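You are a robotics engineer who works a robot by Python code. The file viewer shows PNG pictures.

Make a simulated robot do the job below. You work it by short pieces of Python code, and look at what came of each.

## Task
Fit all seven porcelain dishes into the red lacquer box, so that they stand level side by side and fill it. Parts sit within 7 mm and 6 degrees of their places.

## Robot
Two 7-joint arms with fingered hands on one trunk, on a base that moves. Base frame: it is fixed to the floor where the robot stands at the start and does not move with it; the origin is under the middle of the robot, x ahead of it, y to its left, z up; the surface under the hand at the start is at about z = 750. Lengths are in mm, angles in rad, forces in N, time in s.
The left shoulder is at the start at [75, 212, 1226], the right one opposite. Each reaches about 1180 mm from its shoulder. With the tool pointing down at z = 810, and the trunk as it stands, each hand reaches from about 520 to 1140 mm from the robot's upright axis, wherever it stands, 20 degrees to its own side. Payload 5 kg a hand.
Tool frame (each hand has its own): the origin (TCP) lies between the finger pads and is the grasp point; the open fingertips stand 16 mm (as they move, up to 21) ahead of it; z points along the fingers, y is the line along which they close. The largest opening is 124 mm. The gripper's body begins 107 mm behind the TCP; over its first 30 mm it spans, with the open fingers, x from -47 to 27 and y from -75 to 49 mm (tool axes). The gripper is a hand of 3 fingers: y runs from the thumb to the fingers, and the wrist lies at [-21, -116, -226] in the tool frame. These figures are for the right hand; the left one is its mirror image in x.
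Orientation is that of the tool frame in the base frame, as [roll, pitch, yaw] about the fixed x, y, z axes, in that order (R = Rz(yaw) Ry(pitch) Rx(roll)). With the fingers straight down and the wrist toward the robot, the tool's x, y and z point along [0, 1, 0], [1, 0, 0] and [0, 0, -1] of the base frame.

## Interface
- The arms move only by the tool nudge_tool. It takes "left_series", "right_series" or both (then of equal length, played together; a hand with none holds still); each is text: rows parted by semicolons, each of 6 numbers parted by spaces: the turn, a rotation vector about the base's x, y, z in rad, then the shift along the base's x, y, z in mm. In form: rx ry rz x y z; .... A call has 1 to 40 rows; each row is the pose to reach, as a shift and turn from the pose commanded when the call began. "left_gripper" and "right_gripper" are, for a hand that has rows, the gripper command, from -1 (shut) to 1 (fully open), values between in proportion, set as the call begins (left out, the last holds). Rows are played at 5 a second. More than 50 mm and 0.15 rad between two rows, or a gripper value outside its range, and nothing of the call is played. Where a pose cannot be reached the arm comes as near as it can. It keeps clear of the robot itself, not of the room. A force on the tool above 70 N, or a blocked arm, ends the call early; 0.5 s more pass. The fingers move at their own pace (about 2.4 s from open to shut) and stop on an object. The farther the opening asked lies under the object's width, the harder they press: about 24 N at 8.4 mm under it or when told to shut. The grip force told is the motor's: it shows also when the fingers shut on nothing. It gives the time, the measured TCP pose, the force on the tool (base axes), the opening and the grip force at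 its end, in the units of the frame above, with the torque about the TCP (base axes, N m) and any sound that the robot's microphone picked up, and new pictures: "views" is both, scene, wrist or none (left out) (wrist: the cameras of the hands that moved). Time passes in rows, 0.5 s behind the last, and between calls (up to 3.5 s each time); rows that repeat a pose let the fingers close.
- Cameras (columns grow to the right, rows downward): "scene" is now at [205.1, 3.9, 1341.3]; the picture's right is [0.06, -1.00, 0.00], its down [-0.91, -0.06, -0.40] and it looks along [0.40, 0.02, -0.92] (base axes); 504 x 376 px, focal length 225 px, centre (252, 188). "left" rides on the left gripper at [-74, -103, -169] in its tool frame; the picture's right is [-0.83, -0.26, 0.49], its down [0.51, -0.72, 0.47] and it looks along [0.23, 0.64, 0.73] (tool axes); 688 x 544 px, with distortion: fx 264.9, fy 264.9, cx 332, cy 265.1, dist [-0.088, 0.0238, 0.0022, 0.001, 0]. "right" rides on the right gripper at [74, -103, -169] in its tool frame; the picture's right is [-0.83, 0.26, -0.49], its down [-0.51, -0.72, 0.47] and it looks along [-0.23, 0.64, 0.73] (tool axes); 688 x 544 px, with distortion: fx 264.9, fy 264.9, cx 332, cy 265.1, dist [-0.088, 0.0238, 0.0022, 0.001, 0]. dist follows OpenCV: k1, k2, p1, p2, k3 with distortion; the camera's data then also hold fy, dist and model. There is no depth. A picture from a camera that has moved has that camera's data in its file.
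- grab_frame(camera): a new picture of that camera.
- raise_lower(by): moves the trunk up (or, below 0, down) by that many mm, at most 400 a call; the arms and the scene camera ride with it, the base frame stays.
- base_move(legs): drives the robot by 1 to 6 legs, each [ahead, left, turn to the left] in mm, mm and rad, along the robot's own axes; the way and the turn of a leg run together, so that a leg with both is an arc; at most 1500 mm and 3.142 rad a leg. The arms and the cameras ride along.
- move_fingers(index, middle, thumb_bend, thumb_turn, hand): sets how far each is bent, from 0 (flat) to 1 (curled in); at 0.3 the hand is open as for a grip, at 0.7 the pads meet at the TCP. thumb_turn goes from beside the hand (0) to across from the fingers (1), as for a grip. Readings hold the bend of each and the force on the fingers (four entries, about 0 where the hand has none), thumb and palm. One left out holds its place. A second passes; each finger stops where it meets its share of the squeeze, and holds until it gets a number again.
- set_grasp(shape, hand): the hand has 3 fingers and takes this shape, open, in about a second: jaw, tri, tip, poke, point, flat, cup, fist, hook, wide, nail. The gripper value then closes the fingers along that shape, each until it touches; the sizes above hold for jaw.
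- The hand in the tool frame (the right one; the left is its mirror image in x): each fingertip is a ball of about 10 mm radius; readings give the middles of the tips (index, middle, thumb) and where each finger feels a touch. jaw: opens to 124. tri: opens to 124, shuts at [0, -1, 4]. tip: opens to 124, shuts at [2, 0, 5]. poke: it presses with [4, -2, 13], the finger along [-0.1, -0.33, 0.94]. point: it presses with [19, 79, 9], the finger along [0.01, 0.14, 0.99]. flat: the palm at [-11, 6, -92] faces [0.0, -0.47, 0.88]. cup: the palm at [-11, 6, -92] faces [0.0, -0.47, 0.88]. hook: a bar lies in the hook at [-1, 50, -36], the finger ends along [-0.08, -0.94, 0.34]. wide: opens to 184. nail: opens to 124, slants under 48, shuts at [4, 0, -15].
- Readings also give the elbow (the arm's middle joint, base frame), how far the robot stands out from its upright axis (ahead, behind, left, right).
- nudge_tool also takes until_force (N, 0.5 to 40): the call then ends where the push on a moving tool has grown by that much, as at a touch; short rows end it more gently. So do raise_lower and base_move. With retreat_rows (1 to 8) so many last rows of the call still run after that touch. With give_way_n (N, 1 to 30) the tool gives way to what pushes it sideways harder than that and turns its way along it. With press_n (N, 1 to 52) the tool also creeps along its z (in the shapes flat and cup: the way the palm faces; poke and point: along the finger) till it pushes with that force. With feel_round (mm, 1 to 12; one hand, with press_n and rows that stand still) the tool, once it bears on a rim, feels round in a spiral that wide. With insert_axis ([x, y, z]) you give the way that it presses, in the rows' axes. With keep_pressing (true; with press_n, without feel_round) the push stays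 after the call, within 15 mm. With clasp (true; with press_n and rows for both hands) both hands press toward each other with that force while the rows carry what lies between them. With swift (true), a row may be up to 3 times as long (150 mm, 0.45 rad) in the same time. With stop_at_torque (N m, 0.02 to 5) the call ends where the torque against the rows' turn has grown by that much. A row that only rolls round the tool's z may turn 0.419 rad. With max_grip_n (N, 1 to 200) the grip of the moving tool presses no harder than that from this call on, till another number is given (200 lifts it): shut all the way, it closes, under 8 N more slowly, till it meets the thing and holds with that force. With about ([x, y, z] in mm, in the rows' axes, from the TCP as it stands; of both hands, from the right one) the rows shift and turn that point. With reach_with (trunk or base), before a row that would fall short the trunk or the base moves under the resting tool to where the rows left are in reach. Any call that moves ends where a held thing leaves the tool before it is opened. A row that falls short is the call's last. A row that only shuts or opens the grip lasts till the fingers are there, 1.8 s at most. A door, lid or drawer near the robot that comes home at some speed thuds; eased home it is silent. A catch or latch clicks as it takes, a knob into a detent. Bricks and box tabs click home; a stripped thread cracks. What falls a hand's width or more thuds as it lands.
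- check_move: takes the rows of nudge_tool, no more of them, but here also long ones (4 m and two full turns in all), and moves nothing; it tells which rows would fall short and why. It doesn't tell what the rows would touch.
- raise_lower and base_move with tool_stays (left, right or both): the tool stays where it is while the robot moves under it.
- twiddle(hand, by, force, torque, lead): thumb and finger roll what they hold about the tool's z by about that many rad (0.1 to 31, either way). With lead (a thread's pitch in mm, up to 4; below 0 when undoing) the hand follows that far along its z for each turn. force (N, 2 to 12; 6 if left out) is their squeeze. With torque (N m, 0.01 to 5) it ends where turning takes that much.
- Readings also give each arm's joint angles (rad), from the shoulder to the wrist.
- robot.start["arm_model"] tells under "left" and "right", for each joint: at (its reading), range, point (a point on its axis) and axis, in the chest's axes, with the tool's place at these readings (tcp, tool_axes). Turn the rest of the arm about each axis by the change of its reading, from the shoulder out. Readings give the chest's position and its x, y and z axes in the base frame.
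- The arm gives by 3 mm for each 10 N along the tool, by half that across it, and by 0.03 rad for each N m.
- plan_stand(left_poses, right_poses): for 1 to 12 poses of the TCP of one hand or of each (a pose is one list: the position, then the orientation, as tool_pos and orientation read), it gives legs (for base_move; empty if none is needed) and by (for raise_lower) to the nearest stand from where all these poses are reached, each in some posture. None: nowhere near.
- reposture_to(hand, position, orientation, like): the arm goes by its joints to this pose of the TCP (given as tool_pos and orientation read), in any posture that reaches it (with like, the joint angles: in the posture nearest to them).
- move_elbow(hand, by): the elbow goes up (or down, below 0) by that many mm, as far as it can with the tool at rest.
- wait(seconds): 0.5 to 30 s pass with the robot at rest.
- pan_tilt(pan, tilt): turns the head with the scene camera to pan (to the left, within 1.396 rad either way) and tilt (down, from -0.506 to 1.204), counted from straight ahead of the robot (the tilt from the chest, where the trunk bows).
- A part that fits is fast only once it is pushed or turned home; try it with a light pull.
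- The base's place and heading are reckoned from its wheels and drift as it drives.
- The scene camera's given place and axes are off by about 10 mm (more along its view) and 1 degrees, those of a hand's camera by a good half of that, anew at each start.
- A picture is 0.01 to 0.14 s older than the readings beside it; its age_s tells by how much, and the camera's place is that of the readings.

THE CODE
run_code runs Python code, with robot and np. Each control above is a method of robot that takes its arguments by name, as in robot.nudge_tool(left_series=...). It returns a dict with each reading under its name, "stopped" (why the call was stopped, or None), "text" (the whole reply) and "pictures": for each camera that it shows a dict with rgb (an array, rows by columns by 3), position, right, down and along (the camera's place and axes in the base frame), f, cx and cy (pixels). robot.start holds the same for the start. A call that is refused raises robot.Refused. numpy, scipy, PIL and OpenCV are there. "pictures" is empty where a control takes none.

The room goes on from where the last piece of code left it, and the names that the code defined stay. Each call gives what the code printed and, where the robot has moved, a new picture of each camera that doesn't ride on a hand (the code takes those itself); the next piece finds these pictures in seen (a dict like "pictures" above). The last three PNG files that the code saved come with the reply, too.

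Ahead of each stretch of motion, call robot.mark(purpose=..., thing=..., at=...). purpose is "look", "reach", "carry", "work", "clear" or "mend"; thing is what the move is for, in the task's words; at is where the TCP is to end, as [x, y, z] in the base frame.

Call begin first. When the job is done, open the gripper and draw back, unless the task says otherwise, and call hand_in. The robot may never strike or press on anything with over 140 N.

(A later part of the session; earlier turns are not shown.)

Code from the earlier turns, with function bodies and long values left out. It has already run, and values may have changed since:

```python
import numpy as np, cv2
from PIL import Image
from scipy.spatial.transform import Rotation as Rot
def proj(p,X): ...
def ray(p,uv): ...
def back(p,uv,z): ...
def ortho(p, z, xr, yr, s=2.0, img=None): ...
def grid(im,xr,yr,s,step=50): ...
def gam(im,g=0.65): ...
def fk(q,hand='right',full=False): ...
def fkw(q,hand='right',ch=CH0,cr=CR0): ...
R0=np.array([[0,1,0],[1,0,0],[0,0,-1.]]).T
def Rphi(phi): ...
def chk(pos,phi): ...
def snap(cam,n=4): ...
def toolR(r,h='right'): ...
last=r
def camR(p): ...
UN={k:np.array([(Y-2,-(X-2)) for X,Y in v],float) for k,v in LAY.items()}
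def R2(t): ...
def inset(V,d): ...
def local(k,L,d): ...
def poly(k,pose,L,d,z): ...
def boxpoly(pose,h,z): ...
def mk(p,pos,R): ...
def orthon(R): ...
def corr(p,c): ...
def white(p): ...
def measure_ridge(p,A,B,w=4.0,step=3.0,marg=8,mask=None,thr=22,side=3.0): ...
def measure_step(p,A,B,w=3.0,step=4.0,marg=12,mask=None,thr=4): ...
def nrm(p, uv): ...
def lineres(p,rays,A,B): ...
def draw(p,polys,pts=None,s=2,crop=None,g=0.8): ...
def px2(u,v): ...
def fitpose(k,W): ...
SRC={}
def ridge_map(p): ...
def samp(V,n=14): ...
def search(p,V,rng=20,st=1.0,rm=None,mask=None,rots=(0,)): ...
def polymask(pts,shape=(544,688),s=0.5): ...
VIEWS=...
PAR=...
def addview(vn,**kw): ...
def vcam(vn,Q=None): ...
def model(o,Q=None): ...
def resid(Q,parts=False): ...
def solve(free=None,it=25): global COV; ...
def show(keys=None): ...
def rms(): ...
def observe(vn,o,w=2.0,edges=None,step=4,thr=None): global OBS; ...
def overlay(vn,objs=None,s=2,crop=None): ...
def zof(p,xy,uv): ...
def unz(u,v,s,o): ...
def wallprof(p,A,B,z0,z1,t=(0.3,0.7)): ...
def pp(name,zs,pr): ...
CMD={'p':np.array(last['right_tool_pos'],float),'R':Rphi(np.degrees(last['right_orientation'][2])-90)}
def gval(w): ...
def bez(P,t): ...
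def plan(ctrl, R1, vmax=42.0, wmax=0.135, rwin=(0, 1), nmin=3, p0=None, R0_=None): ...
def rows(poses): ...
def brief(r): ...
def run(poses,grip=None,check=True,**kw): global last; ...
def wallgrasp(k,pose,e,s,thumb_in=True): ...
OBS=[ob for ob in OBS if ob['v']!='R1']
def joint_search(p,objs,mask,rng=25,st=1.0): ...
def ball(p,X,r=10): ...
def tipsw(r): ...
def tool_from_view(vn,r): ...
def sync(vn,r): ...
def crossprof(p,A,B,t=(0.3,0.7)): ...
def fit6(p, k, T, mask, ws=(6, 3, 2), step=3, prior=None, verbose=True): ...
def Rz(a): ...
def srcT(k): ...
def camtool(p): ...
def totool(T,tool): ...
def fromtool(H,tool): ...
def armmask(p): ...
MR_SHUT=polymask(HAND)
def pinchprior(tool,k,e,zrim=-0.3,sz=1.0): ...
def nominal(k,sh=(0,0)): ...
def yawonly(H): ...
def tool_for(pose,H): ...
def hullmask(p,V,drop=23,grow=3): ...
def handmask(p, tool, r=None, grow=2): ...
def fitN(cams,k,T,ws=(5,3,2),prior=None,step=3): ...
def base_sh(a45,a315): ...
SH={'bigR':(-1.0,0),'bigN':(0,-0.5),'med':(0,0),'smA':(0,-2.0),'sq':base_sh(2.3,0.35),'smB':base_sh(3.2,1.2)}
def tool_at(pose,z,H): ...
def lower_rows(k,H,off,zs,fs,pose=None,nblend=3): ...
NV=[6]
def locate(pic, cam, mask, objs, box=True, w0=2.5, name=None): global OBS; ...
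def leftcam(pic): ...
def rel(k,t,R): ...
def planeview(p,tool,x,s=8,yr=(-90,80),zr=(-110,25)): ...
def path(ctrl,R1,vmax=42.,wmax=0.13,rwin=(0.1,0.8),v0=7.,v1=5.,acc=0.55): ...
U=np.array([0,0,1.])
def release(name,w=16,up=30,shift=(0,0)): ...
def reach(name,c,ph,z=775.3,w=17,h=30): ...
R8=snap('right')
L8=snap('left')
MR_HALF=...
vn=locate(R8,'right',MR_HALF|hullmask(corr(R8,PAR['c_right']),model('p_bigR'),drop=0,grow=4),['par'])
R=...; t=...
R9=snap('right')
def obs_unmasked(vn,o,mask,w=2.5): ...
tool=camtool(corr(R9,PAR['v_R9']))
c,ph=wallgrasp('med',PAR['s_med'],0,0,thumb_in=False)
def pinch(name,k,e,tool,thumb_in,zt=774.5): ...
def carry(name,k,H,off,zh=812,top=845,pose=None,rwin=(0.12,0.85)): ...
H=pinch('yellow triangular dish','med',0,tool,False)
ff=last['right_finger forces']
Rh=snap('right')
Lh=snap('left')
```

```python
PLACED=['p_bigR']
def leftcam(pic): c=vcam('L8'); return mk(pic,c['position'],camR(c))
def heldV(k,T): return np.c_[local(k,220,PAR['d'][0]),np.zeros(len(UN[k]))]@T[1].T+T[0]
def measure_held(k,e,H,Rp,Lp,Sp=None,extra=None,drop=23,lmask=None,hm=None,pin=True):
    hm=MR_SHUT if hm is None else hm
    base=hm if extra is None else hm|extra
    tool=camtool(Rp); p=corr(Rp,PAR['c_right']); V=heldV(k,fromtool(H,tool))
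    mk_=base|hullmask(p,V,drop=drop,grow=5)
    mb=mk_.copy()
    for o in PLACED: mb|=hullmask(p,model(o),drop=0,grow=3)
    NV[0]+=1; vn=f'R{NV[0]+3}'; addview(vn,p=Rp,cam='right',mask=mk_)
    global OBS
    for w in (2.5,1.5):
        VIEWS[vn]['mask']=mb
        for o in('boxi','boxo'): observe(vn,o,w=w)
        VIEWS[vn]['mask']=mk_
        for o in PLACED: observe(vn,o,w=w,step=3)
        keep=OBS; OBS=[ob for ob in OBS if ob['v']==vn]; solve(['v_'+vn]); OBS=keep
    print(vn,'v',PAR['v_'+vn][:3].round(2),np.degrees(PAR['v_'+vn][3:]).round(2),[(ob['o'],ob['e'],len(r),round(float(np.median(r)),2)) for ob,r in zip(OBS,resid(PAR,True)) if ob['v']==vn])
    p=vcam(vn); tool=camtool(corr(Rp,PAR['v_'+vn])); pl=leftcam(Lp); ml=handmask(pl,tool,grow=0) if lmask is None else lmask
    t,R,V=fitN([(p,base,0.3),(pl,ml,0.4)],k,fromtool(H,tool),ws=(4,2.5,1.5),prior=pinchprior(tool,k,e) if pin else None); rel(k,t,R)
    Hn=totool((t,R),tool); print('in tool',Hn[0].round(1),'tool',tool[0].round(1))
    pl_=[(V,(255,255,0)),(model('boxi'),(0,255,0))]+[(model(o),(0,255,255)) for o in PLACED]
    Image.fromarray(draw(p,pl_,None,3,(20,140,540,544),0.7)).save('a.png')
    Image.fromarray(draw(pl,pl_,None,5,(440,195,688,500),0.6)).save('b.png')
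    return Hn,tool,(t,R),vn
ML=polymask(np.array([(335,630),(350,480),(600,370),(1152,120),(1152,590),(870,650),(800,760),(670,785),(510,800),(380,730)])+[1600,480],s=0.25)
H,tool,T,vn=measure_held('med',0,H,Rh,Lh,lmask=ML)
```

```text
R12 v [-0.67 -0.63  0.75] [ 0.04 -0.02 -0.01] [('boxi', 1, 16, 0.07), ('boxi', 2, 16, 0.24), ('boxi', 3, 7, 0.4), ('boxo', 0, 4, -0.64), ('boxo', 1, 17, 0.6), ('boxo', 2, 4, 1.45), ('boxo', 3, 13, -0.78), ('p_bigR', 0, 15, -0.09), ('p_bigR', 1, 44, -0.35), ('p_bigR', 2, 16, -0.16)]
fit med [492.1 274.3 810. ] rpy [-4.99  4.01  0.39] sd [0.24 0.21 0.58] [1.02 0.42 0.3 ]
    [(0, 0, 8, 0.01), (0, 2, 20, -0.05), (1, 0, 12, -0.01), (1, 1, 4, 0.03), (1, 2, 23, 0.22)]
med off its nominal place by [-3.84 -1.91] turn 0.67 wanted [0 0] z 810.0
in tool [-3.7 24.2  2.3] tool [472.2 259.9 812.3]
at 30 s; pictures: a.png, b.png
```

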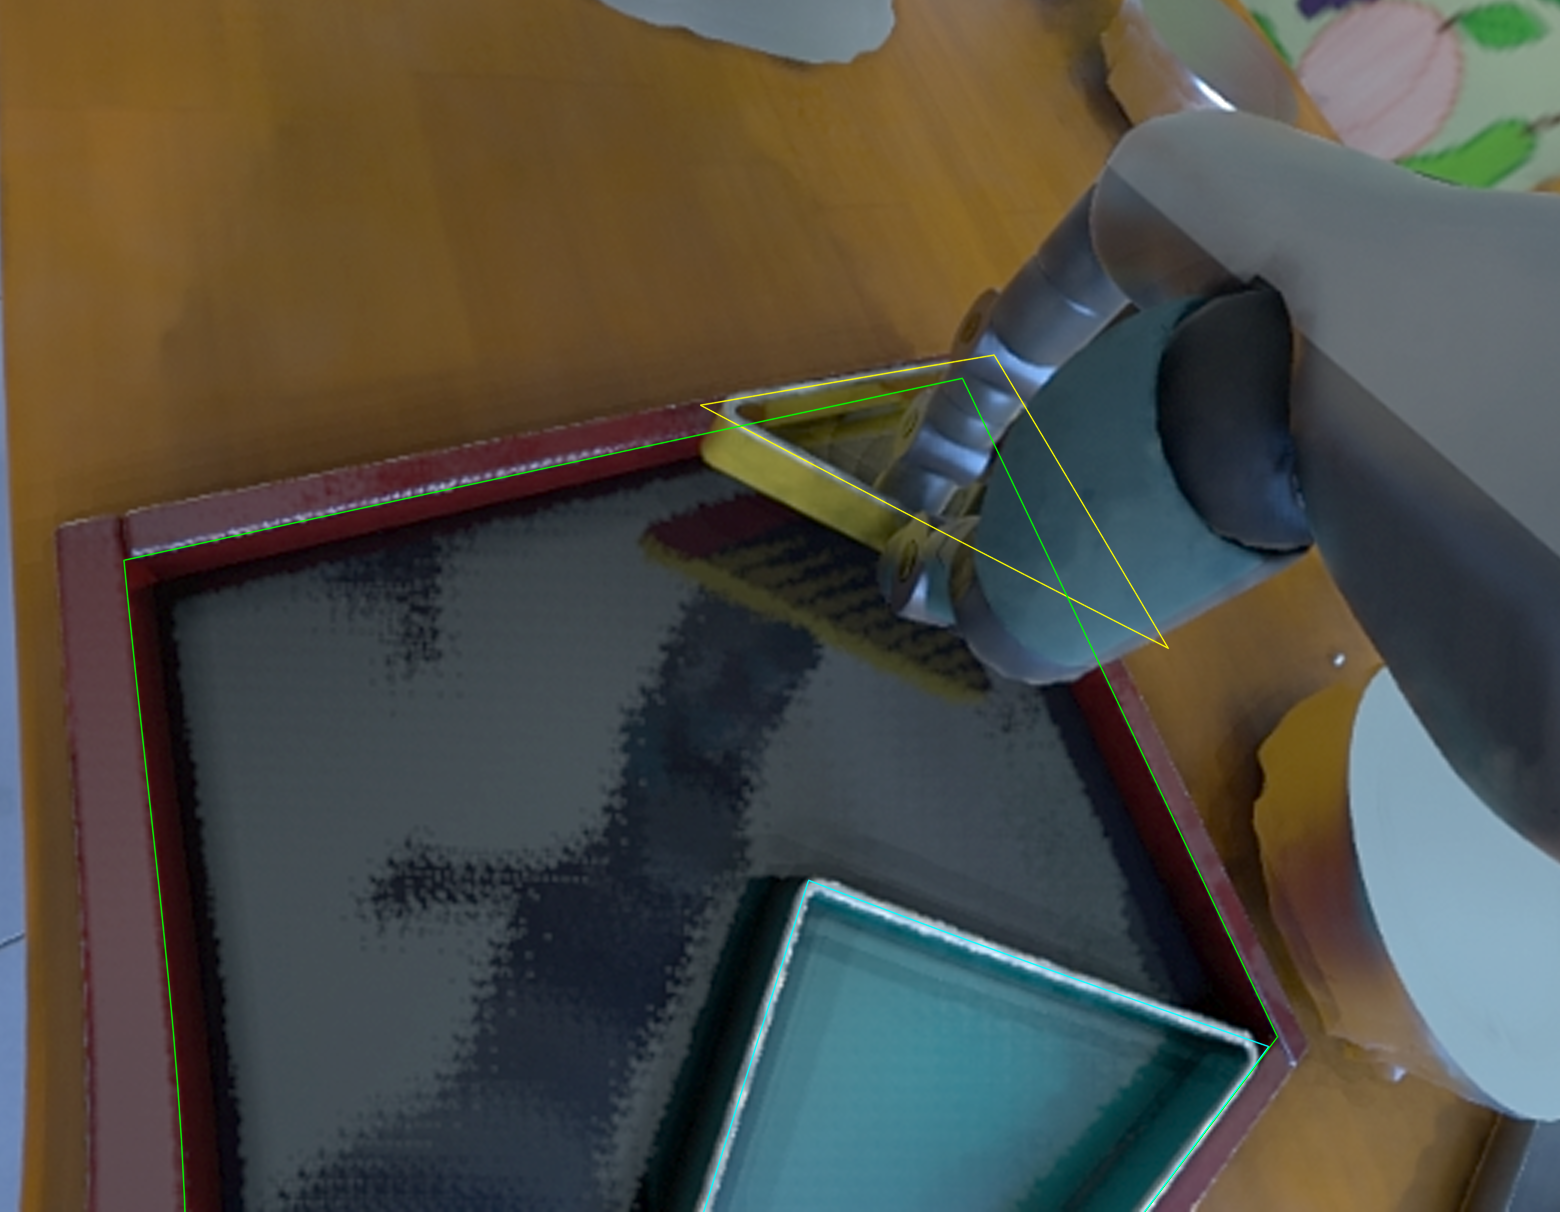

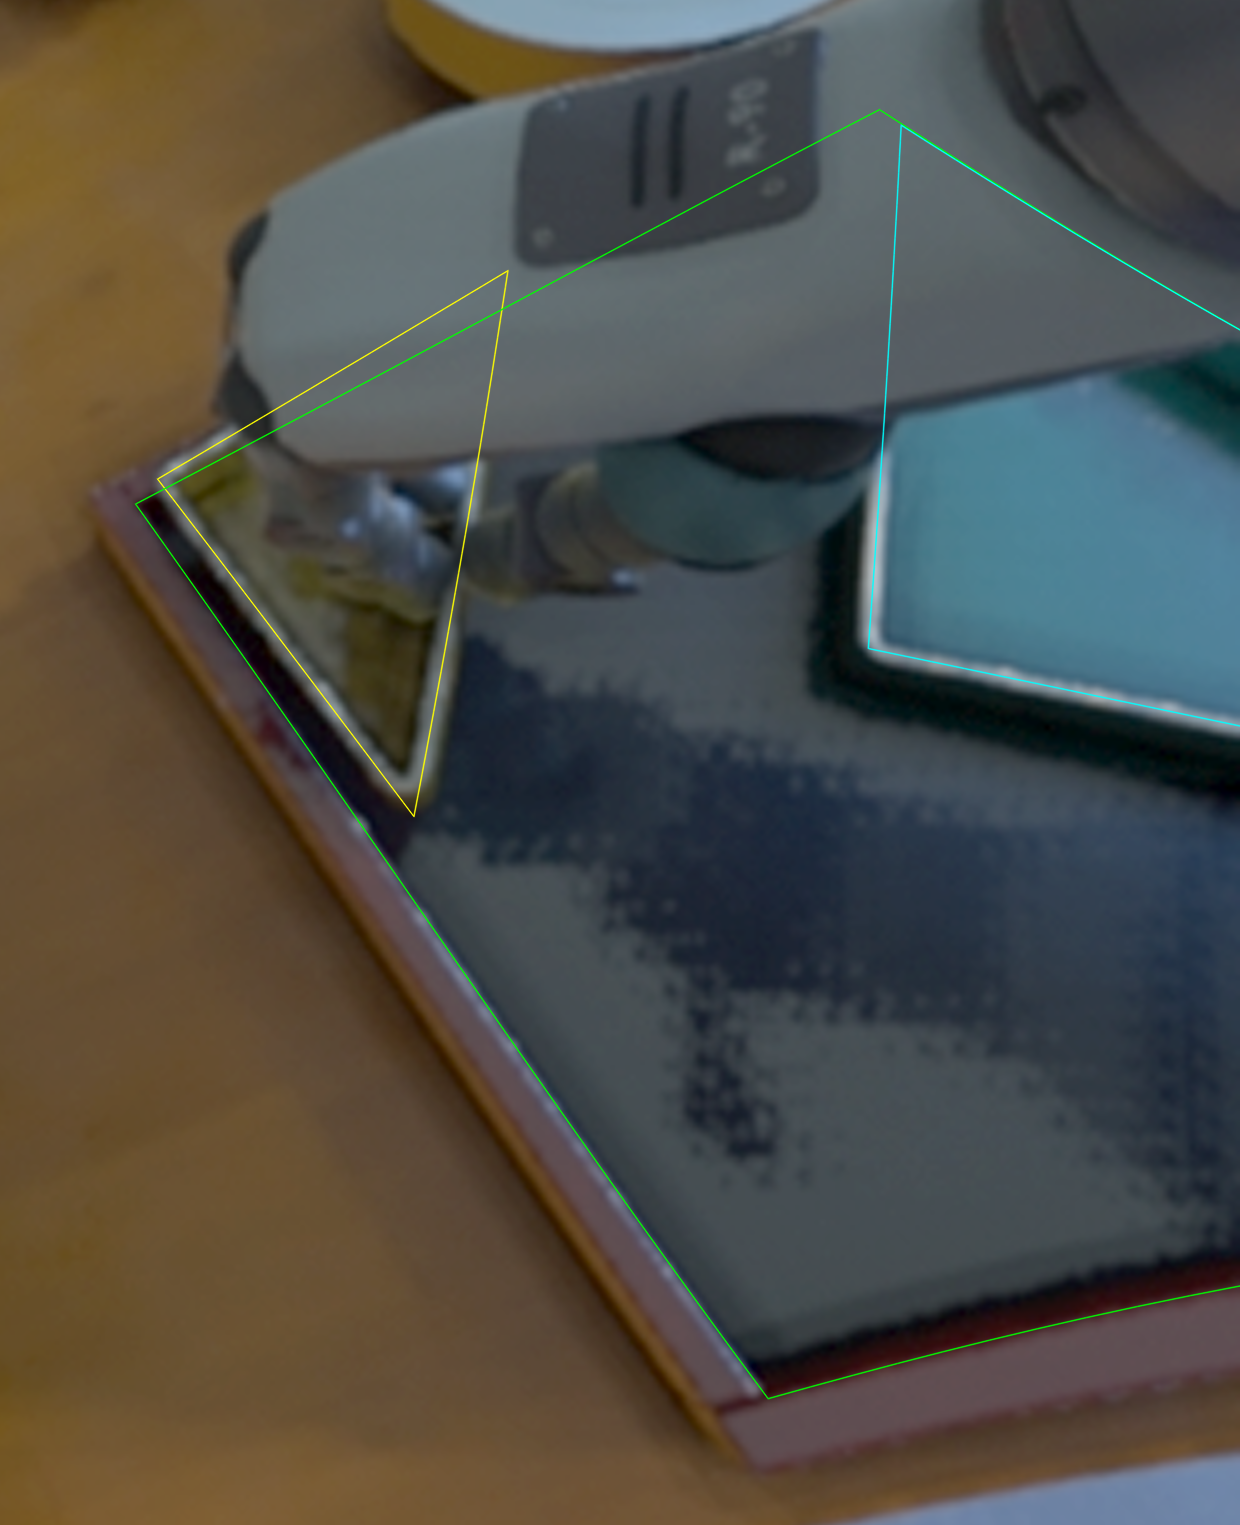

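```python
def setdown(name,k,H,tool,off,z0,pose=None,force=2.5):
    CMD['p'],CMD['R']=tool
    zs=[z0-0.5,z0-2.5,805,800.5,796,791.5,787.5,784.5,782.5,781,779.5,778]; fs=[1,1,1,1,0.9,0.55,0.15,0,0,0,0,0]
    ps=lower_rows(k,H,off,zs,fs,pose)
    print('end',ps[-3][0].round(1),np.degrees(Rot.from_matrix(ps[-3][1]@R0.T).as_rotvec()).round(1))
    robot.mark(purpose='carry',thing=name,at=[float(v) for v in ps[-3][0]])
    return run(ps,until_force=force)
r=setdown('yellow triangular dish','med',H,tool,base_sh(0,5),T[0][2])
Rh=snap('right'); Lh=snap('left'); rh=last
H,tool,T,vn=measure_held('med',0,H,Rh,Lh,drop=3)
```

```text
end [475.8 262.  780.6] [ 3.2 -5.8 44. ]
t 33.5 stop stopped in row 12 (right hand): the force on the tool changed by as much as was asked; the commanded pose now lies on the row's line, as far along as the tool got pos [477.0, 262.0, 779.8] cmd [477.  262.  779.8] rot err [0. 0. 0.] F [-0.1, -0.5, 0.2] M [0.01, -0.03, 0.0]
  w 0.6 gf 23.7 ff [14.3, 8.0, 0.0, 0.1, 22.4, 0.1] tips [[8.5, 8.5, 4.8], [-17.0, 8.7, 4.5], [-0.1, -9.5, 2.8]] elbow [46.7, -73.1, 822.3] q [0.939, 0.265, -0.503, 1.785, 0.613, -1.279, -0.147]
   ['right_touch: [[8.6, 1.1, 4.2], [-15.9, 2.1, 3.0], [0.6, -2.2, 3.8]]', "right joints allow a turn about the tool's z of: [2.269, -3.316]", "stopped in row 12 (right hand): the force on the tool changed by as much as was asked; the commanded pose now lies on the row's line, as far along as the tool got"]
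R13 v [ 0.83 -0.42 -0.45] [-0.04  0.04 -0.06] [('boxi', 1, 17, 0.14), ('boxi', 2, 17, 0.0), ('boxi', 3, 13, -0.19), ('boxo', 1, 19, 0.83), ('boxo', 2, 20, 1.02), ('p_bigR', 0, 8, -0.14), ('p_bigR', 1, 44, -0.25), ('p_bigR', 2, 12, -0.01)]
fit med [497.1 275.4 780.9] rpy [ 0.79 -0.74 -0.02] sd [0.28 0.22 0.59] [0.85 0.68 0.32]
    [(0, 0, 13, -0.01), (0, 2, 20, 0.02), (1, 0, 13, -0.05), (1, 2, 22, -0.05)]
med off its nominal place by [ 1.13 -0.84] turn 0.09 wanted [0 0] z 780.9
in tool [-4.2 24.5  1.8] tool [476.5 261.4 779.9]
at 34 s; pictures: scene, a.png, b.png
```

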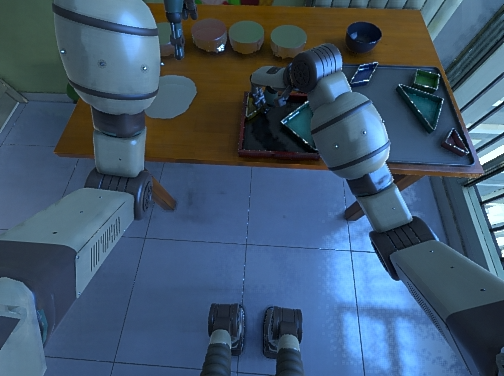

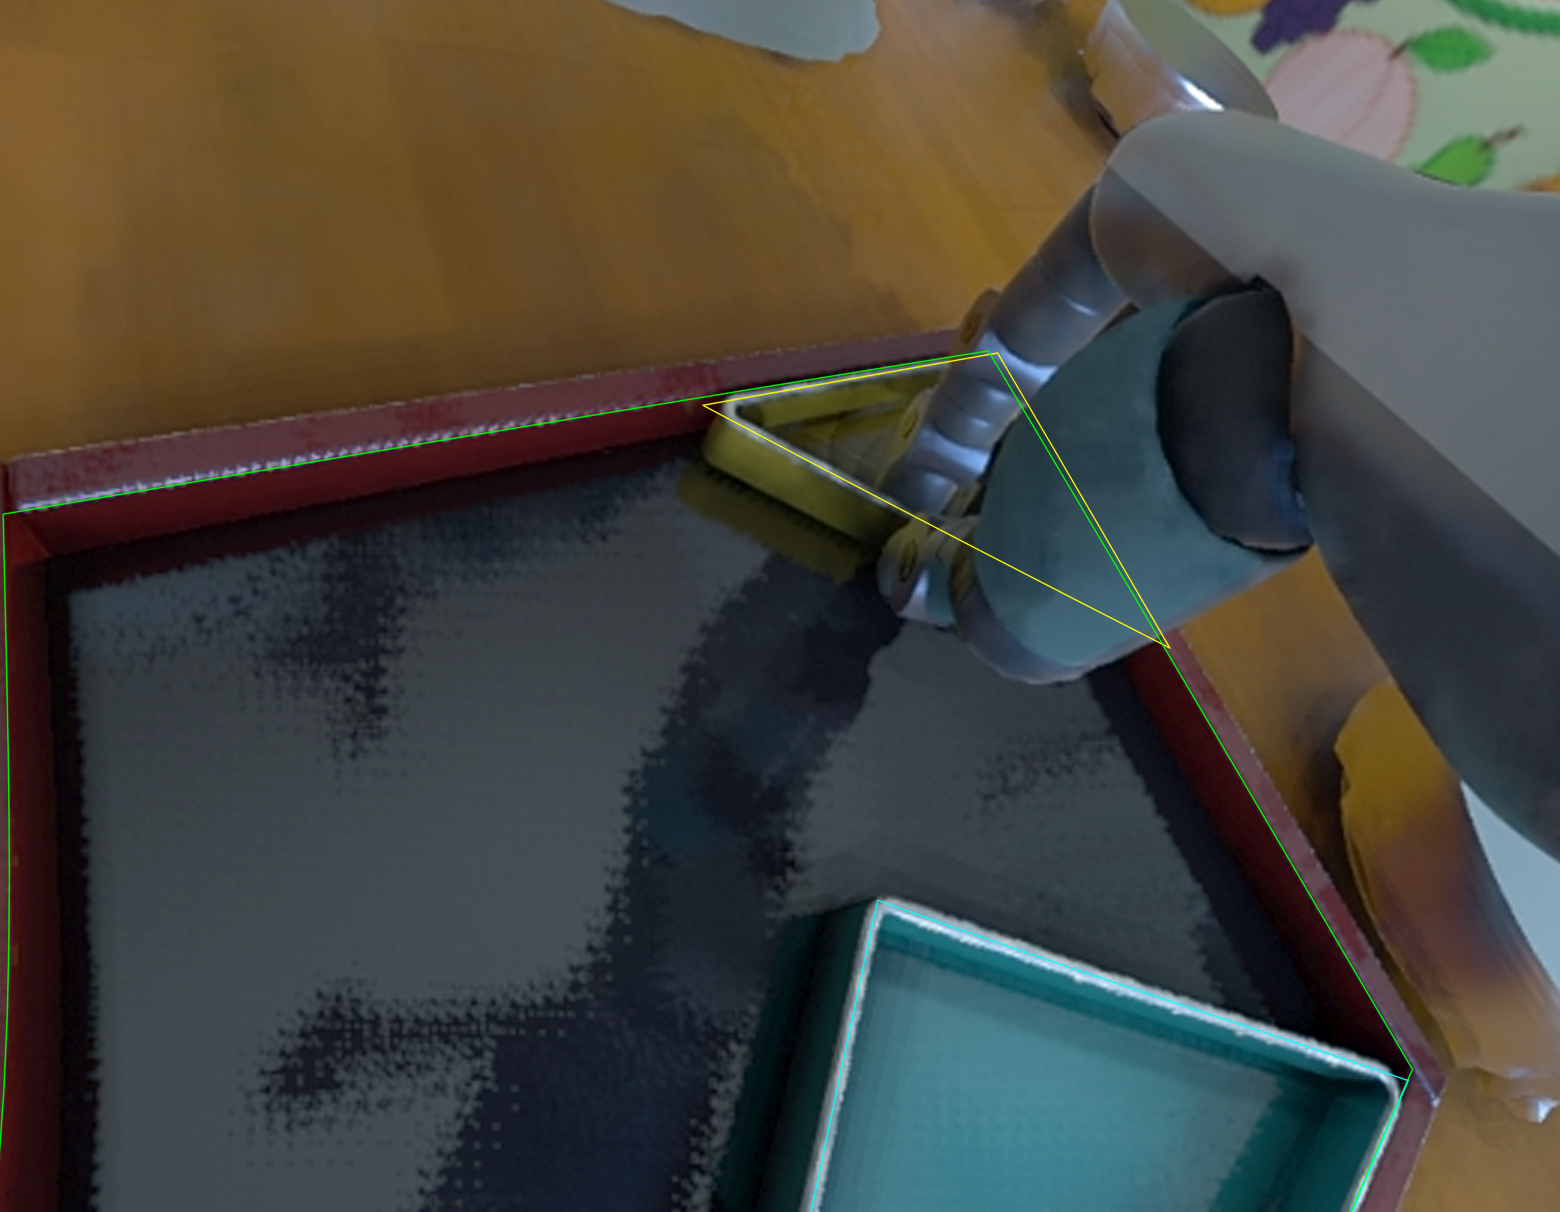

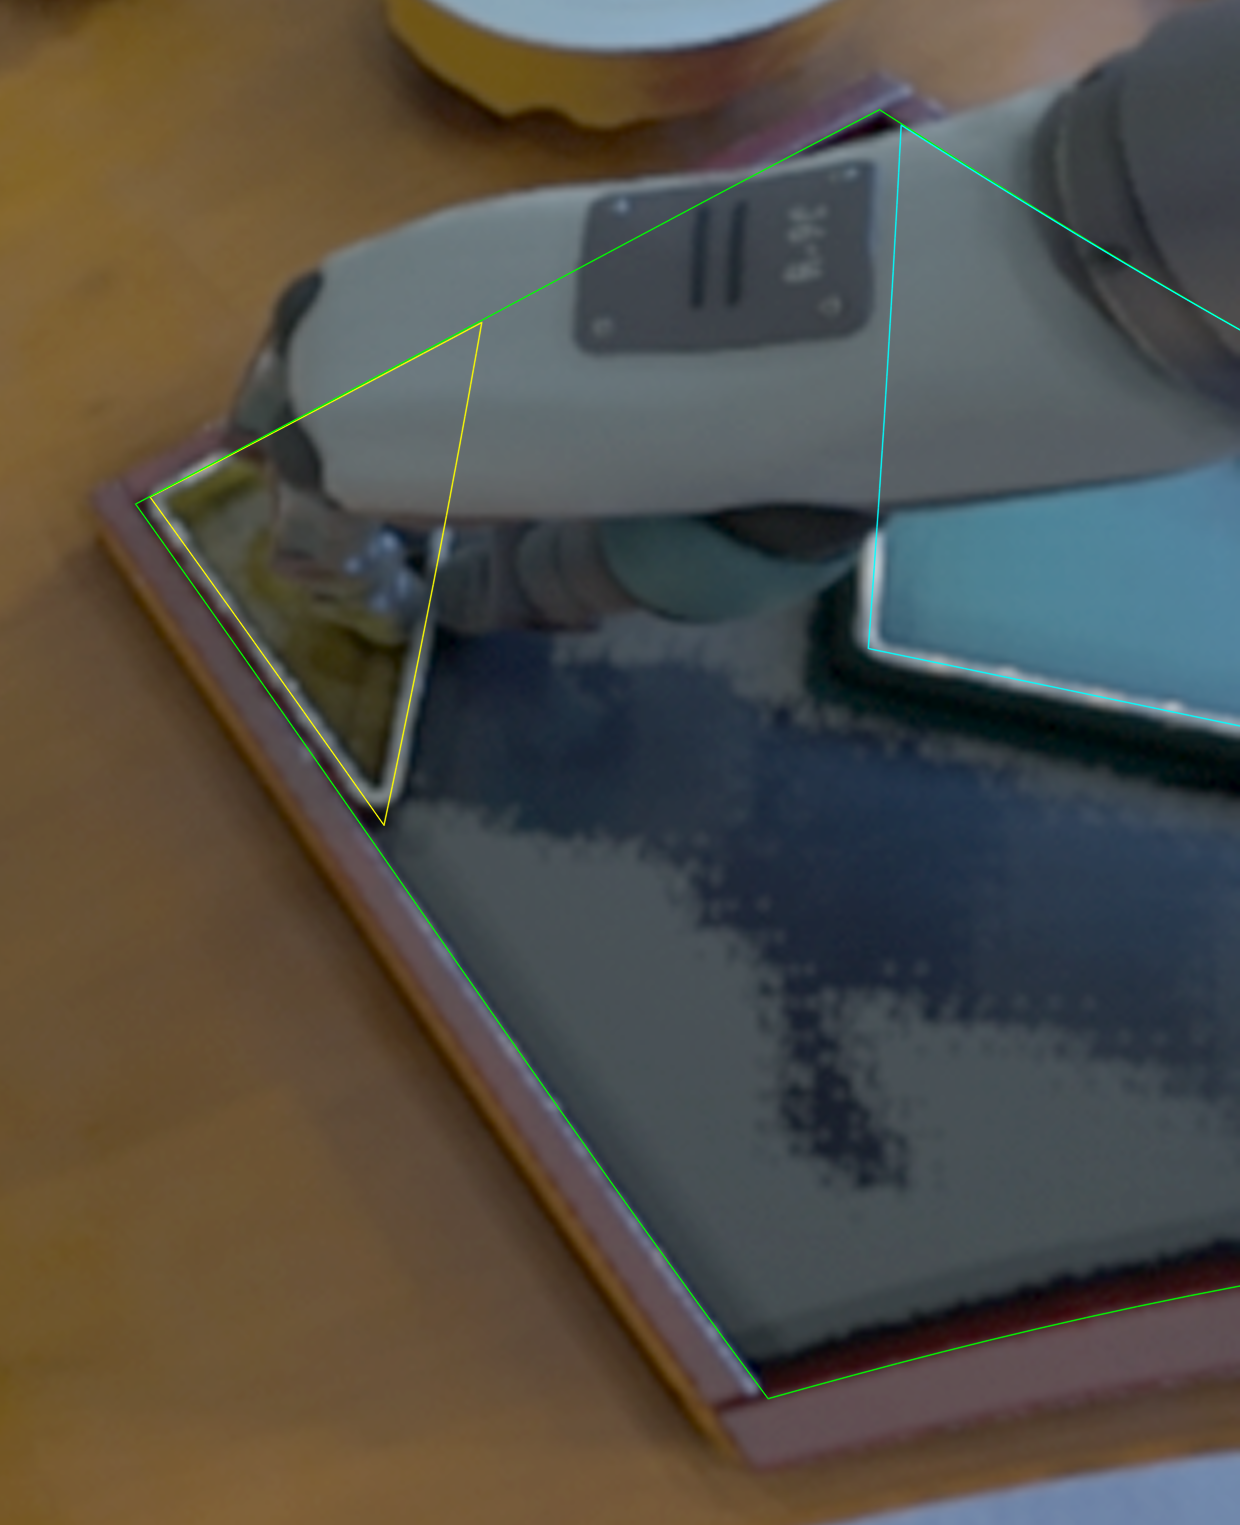

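```python
def yawof(R): return np.arctan2(R[1,0]-R[0,1],R[0,0]+R[1,1])
def setplaced(k,T):
    PAR['p_'+k]=np.r_[T[0][:2],yawof(T[1])]
    if 'p_'+k not in PLACED: PLACED.append('p_'+k)
def addstill(Rp,Lp,hm,extra=None,lmask=None,w0=2.5,full=True):
    # pictures with an empty hand: add them to the joint fit
    global OBS
    NV[0]+=1; vn=f'R{NV[0]+3}'; ln=f'L{NV[0]+3}'; tool=camtool(Rp)
    base=hm if extra is None else hm|extra
    addview(vn,p=Rp,cam='right',mask=base); names=[(vn,base)]
    if Lp is not None:
        ml=handmask(leftcam(Lp),tool) if lmask is None else lmask
        Lq=dict(Lp); Lq.update({k:VIEWS['L8']['p'][k] for k in('position','right','down','along')}); addview(ln,p=Lq,cam='left',mask=ml); PAR['v_'+ln]=PAR['v_L8'].copy(); names.append((ln,ml))
    for w in (w0,1.5):
        for n_,m_ in names:
            mb=m_.copy()
            for o in PLACED: mb|=hullmask(vcam(n_),model(o),drop=0,grow=3)
            VIEWS[n_]['mask']=mb
            for o in('boxi','boxo'): observe(n_,o,w=min(w,2))
            VIEWS[n_]['mask']=m_
            for o in PLACED: observe(n_,o,w=w,step=3)
        solve(['v_'+n_ for n_,_ in names]+PLACED+(['box'] if full else []))
    for o in PLACED:
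        k=o[2:]; rel(k,np.r_[PAR[o][:2],PAR['zp'][0]],Rz(PAR[o][2]))
    print(vn,PAR['v_'+vn][:3].round(2),'box',PAR['box'].round(3))
    return vn,camtool(corr(Rp,PAR['v_'+vn]))
def Rlean(ph,a): return Rphi(ph)@Rot.from_euler('x',-a,degrees=True).as_matrix()
def reach(name,c,ph,lean=4.,z=776.5,w=16,h=30):
    tgt=np.r_[c,z]; p0=CMD['p']; top=max(p0[2],z+30)+h
    robot.mark(purpose='reach',thing=name,at=[float(v) for v in tgt])
    ps=path([np.r_[p0[:2],top],np.r_[c,top+10],np.r_[c,top],np.r_[c,z+35],tgt],Rlean(ph,lean),rwin=(0.02,0.8),v0=12)
    lo=[np.linalg.norm(p[:2]-c) for p,_ in ps if p[2]<z+22]; print(len(ps),'rows; side offsets near the rim',np.round(lo,1))
    return run(ps,grip=w)
setplaced('med',T); CMD['p'],CMD['R']=tool
r=release('yellow triangular dish',w=14)
Rs=snap('right'); Ls=snap('left')
vn,tool=addstill(Rs,Ls,MR_HALF); CMD['p'],CMD['R']=tool
c,ph=wallgrasp('smA',PAR['s_smA'],1,0,True); print(c,ph)
c=c+Rphi(ph)[:2,0]*0
r=reach('right small pink triangular dish',c,ph,w=15)
Rg=snap('right')
Image.fromarray(draw(corr(Rg,PAR['c_right']),[(model('smA'),(255,255,0))],None,2,None,0.7)).save('a.png')
```

```text
t 36.0 stop None pos [476.0, 261.7, 810.3] cmd [476.5 261.4 809.9] rot err [ 0.15  0.15 -0.07] F [0.5, -0.4, 0.7] M [0.04, 0.01, -0.03]
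  w 15.8 gf 0.1 ff [0.0, 0.0, 0.1, 0.1, 0.1, 0.0] tips [[7.6, 15.1, 5.1], [-16.1, 16.6, 3.8], [-0.1, -18.8, 3.3]] elbow [56.3, -73.9, 829.5] q [0.969, 0.265, -0.497, 1.817, 0.623, -1.333, -0.12]
   ["right joints allow a turn about the tool's z of: [2.094, -3.316]"]
bigR off its nominal place by [-1.92 -0.55] turn 0.21 wanted [-1.  0.] z 781.1
med off its nominal place by [ 1.29 -1.45] turn -0.03 wanted [0 0] z 781.1
R14 [-0.32 -0.74  0.2 ] box [ 4.22521e+02  2.03064e+02 -1.00000e-03]
[ 392.05688966 -301.68352625] 54.82908088044295
19 rows; side offsets near the rim [0.6 0.  0. ]
t 40.3 stop None pos [391.0, -301.0, 776.5] cmd [ 392.1 -301.7  776.5] rot err [-0.19 -0.15 -0.27] F [0.8, -0.2, 0.6] M [-0.01, 0.0, -0.01]
  w 16.3 gf 0.1 ff [0.0, 0.0, 0.0, 0.1, 0.0, 0.1] tips [[7.5, 17.4, 4.5], [-16.1, 16.6, 3.8], [-0.1, -18.8, 3.3]] elbow [-97.7, -330.6, 932.5] q [0.665, 0.86, 0.112, 1.478, 1.457, -1.426, -1.086]
   ["right joints allow a turn about the tool's z of: [5.061, -2.269]"]
at 40 s; pictures: scene, a.png
```

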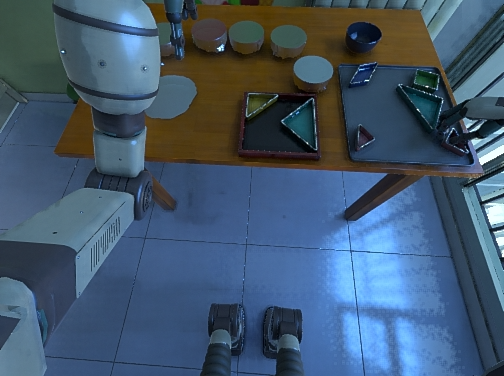

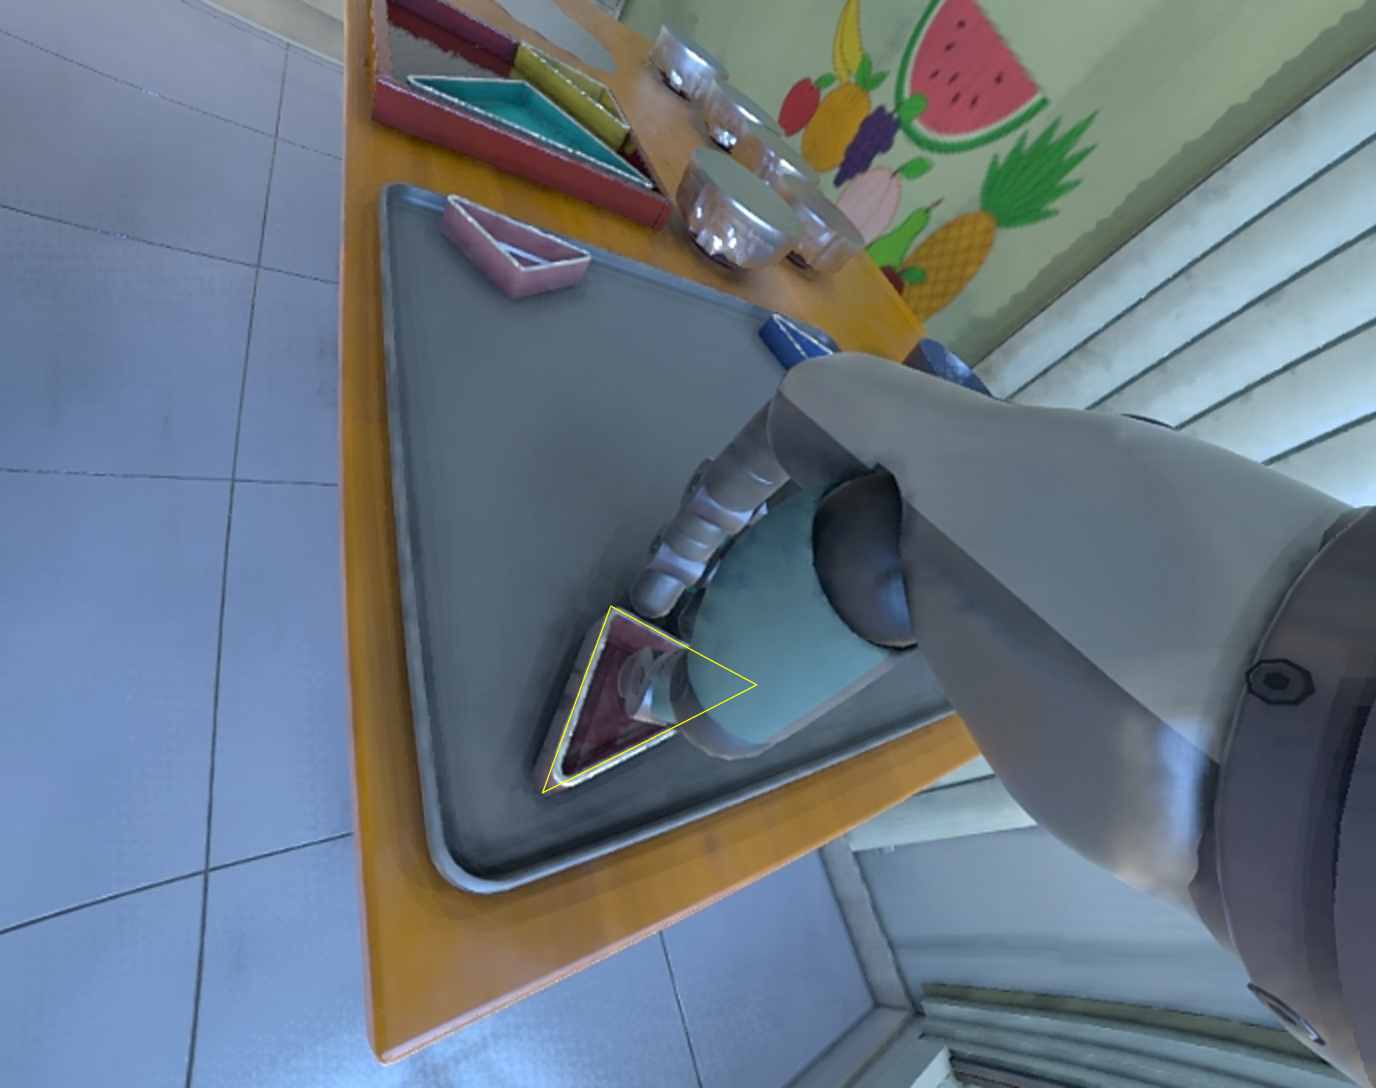

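```python
def atsource(Rg,objs,hm=MR_HALF,extra=None):
    NV[0]+=1; vn=f'R{NV[0]+3}'; addview(vn,p=Rg,cam='right',mask=hm if extra is None else hm|extra)
    for w in (4,2):
        for o in objs: observe(vn,o,w=w,step=3)
        solve(['v_'+vn]+['s_'+o for o in objs if o in SRC])
    print(vn,PAR['v_'+vn][:3].round(2),[(ob['o'],ob['e'],len(r),round(float(np.median(r)),2)) for ob,r in zip(OBS,resid(PAR,True)) if ob['v']==vn])
    return vn,camtool(corr(Rg,PAR['v_'+vn]))
vn,tool=atsource(Rg,['smA','smB','p_bigR']); show(['s_smA'])
c,ph=wallgrasp('smA',PAR['s_smA'],1,0,True); print('wall in tool',(tool[1].T@(np.r_[c,PAR['zr'][0]]-tool[0])).round(2),tool[0].round(1))
H=pinch('right small pink triangular dish','smA',1,tool,True,zt=774.9); print(H[0].round(1))
Rc=snap('right'); tool=camtool(Rc)
t,R,V=fitN([(corr(Rc,PAR['c_right']),MR_SHUT,0.3)],'smA',fromtool(H,tool),prior=pinchprior(tool,'smA',1)); Hc=totool((t,R),tool); print(Hc[0].round(1))
Image.fromarray(draw(corr(Rc,PAR['c_right']),[(V,(255,255,0))],None,6,(240,260,420,420),0.7)).save('a.png')
```

```text
R15 [-0.79 -0.52  0.07] [('smA', 0, 11, 0.01), ('smA', 2, 18, 0.02), ('smB', 0, 16, -0.11), ('smB', 1, 18, 0.18), ('smB', 2, 27, -0.08), ('p_bigR', 0, 63, 0.01), ('p_bigR', 1, 40, -0.05), ('p_bigR', 2, 43, 0.08)]
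s_smA     [ 378.45 -321.08  -80.08] +- [0.22 0.18 0.29]
wall in tool [-0.29  0.71  1.69] [ 391.3 -302.3  776.4]
t 41.5 stop None pos [392.8, -300.9, 775.1] cmd [ 391.8 -301.6  774.9] rot err [0.07 0.1  0.08] F [0.5, 0.7, 0.5] M [0.01, 0.03, 0.0]
  w 0.0 gf 24.4 ff [8.7, 4.1, 0.0, 0.0, 13.4, 0.0] tips [[7.2, 6.6, 5.2], [-14.7, 7.6, 4.6], [-0.2, -10.2, 2.6]] elbow [-95.3, -327.9, 926.4] q [0.668, 0.859, 0.108, 1.475, 1.456, -1.424, -1.087]
   ['left_mean force: [-0.18, -0.01, -0.01]', 'right_mean force: [0.19, 0.42, 1.05]', 'right_touch: [[8.0, 0.7, 4.3], [-14.9, 0.1, 4.6], [0.7, -3.4, 4.2]]', "right joints allow a turn about the tool's z of: [5.061, -2.269]"]
[ -0.5 -23.6  -1.4]
fit smA [ 379.1 -321.3  774.6] rpy [  2.93  -0.87 -80.14] sd [0.5  0.15 1.05] [2.87 2.76 0.39]
    [(0, 0, 16, 0.07), (0, 2, 16, 0.05)]
[ -0.1 -24.   -0.9]
at 42 s; pictures: scene, a.png
```

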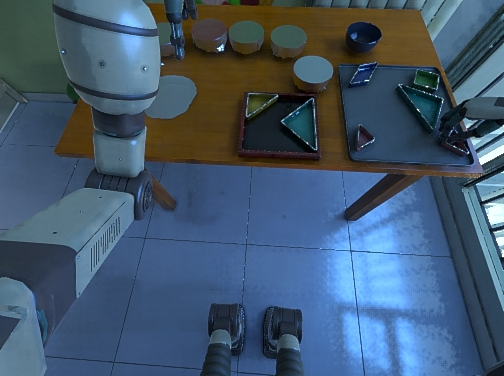

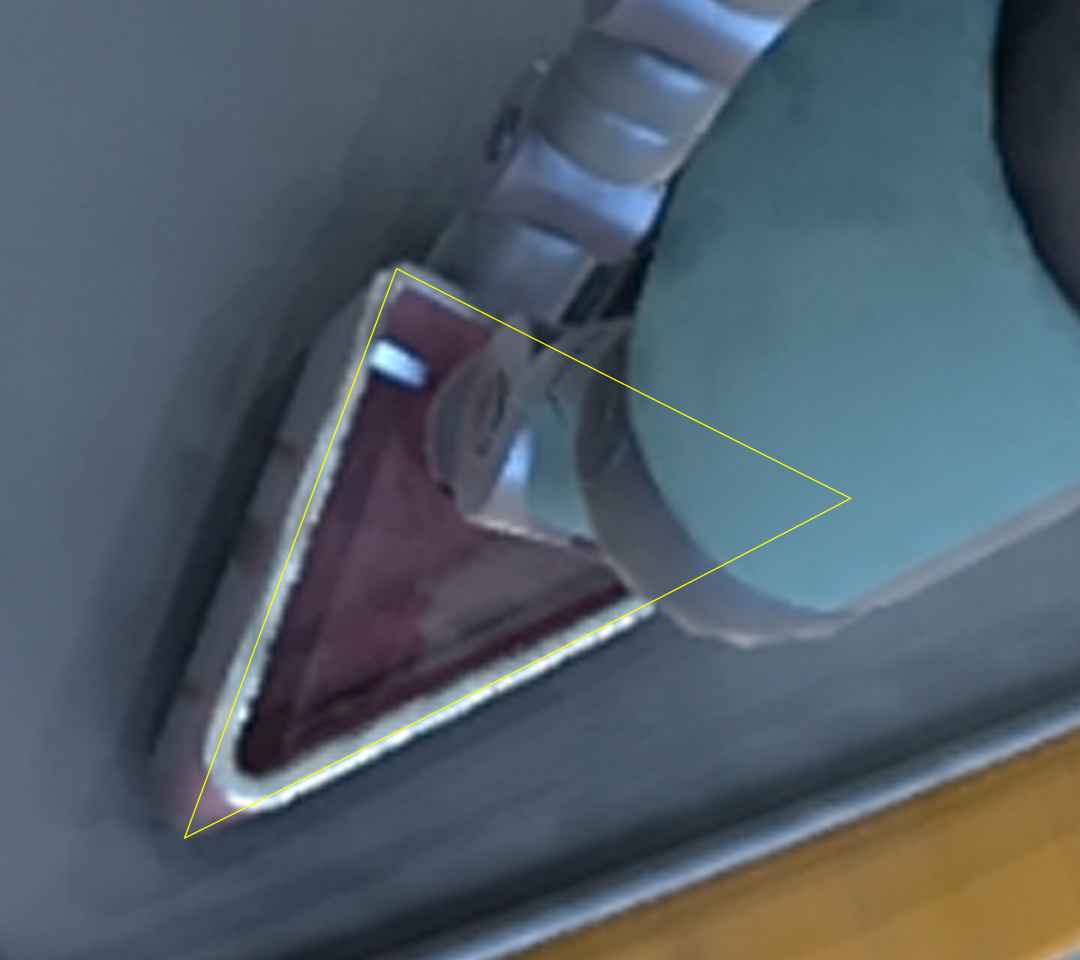

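```python
p=corr(Rc,PAR['c_right'])
print(crossprof(p,V[2],V[0],(0.25,0.7))); print(crossprof(p,V[0],V[1],(0.15,0.45)))
uv=np.concatenate([measure_ridge(p,V[i],V[(i+1)%3],w=2,mask=MR_SHUT,side=5.5) for i in (0,2)])
Image.fromarray(draw(p,[(V,(255,255,0))],uv,12,(260,295,350,405),1.0)).save('a.png')
```

```text
{-4.0: 29.0, -3.5: 28.0, -3.0: 27.0, -2.5: 25.0, -2.0: 33.0, -1.5: 68.0, -1.0: 113.0, -0.5: 132.0, 0.0: 129.0, 0.5: 119.0, 1.0: 103.0, 1.5: 79.0, 2.0: 55.0, 2.5: 45.0, 3.0: 43.0, 3.5: 41.0, 4.0: 38.0}
{-4.0: 25.0, -3.5: 20.0, -3.0: 20.0, -2.5: 29.0, -2.0: 53.0, -1.5: 84.0, -1.0: 113.0, -0.5: 129.0, 0.0: 164.0, 0.5: 206.0, 1.0: 151.0, 1.5: 54.0, 2.0: 24.0, 2.5: 28.0, 3.0: 32.0, 3.5: 34.0, 4.0: 33.0}
at 42 s; pictures: a.png
```

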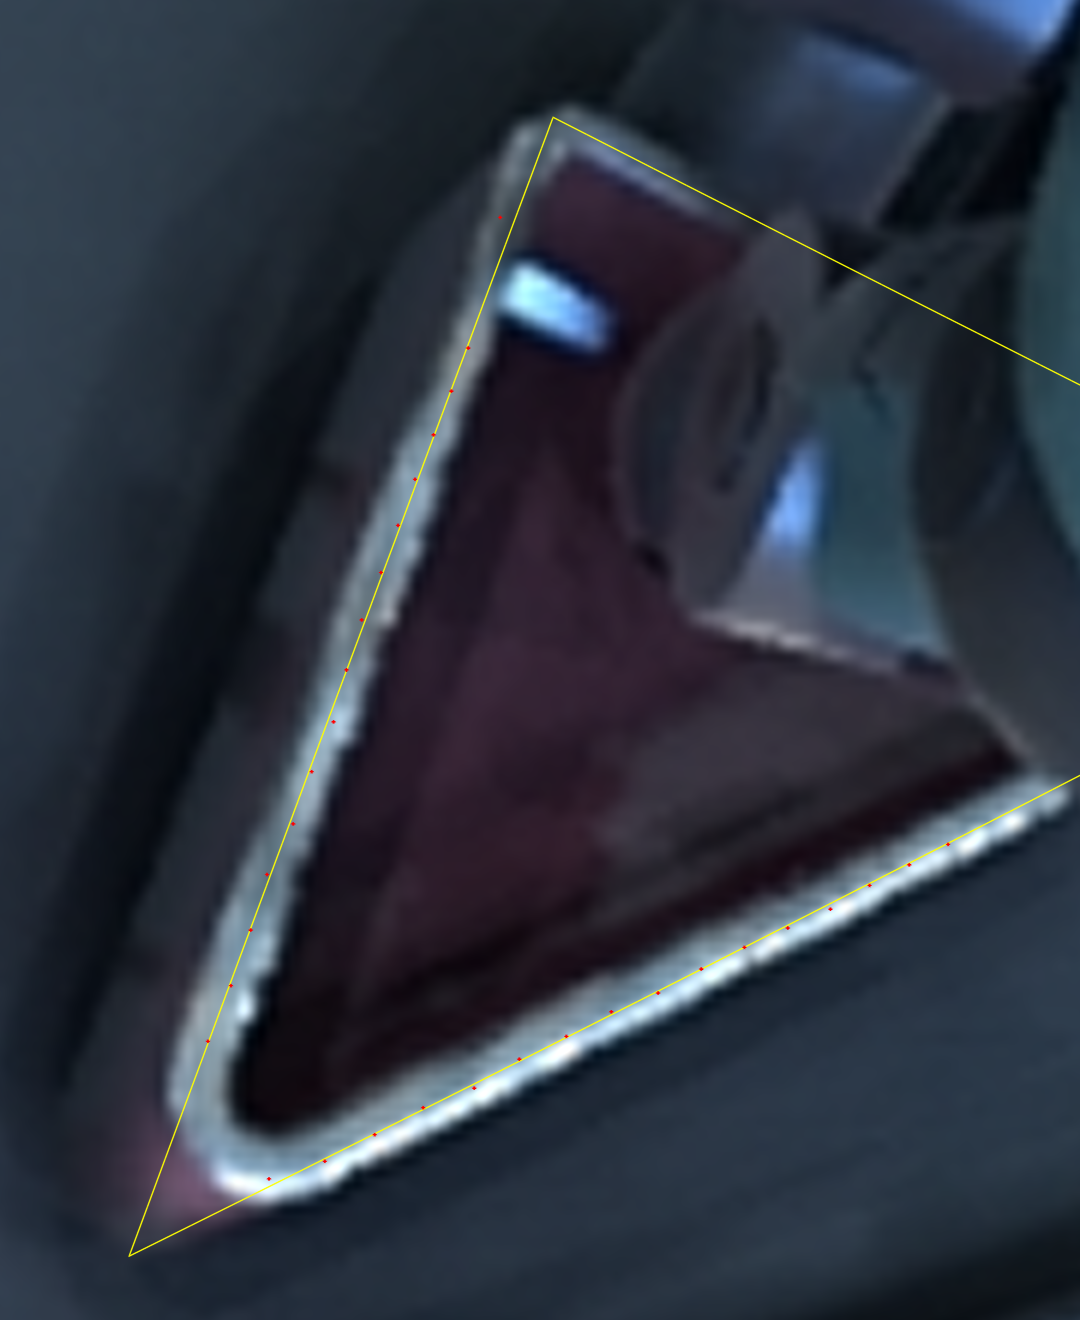

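```python
def carry(name,k,H,off,zh=812,top=845,pose=None,rwin=(0.12,0.88)):
    pose=(nominal(k,SH[k]) if pose is None else pose)+np.r_[off,0]; pos,Rt=tool_at(pose,zh,H); xy=pos[:2]; p0=CMD['p']
    robot.mark(purpose='carry',thing=name,at=[float(xy[0]),float(xy[1]),781.])
    ps=path([p0+U*45,np.r_[p0[:2],top],np.r_[(p0[:2]+xy)/2,top],np.r_[xy,top],pos],Rt,vmax=38,wmax=0.12,rwin=rwin,v0=3,v1=4)
    print(len(ps),'rows',[(round(np.linalg.norm(p[:2]-p0[:2])),round(p[2])) for p,_ in ps])
    return run(ps)
SH['smA']=(0.2,-2.3)
OFFA=np.array([-0.383,0.924])*7
r=carry('right small pink triangular dish','smA',H,OFFA)
Rh=snap('right'); Lh=snap('left'); Sh=snap('scene'); rh=last
Image.fromarray(draw(Rh,[],None,2,None,0.7)).save('a.png')
Image.fromarray(draw(Lh,[],None,4,(400,120,688,500),0.7)).save('b.png')
```

```text
20 rows [(0, 783), (4, 799), (23, 816), (56, 826), (93, 832), (127, 836), (158, 837), (186, 839), (213, 839), (240, 840), (267, 840), (295, 839), (325, 839), (359, 837), (395, 835), (425, 832), (449, 828), (467, 823), (478, 818), (481, 812)]
t 46.0 stop None pos [495.5, 169.3, 812.9] cmd [494.8 168.6 812.2] rot err [-0.01  0.25  0.39] F [-0.4, -0.2, -0.2] M [-0.02, 0.0, 0.04]
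  w 0.0 gf 24.1 ff [14.6, 7.0, 0.0, 0.0, 21.7, 0.0] tips [[8.6, 5.6, 5.3], [-14.7, 7.6, 4.6], [0.0, -9.6, 3.3]] elbow [212.8, -120.7, 1011.5] q [1.52, 0.391, -0.977, 1.134, 1.681, -1.778, -1.684]
   ['right_touch: [[9.6, -0.3, 3.3], [-15.7, 1.7, 4.1], [1.2, -2.8, 4.2]]', "right joints allow a turn about the tool's z of: [3.142, -1.396]"]
at 46 s; pictures: scene, a.png, b.png
```

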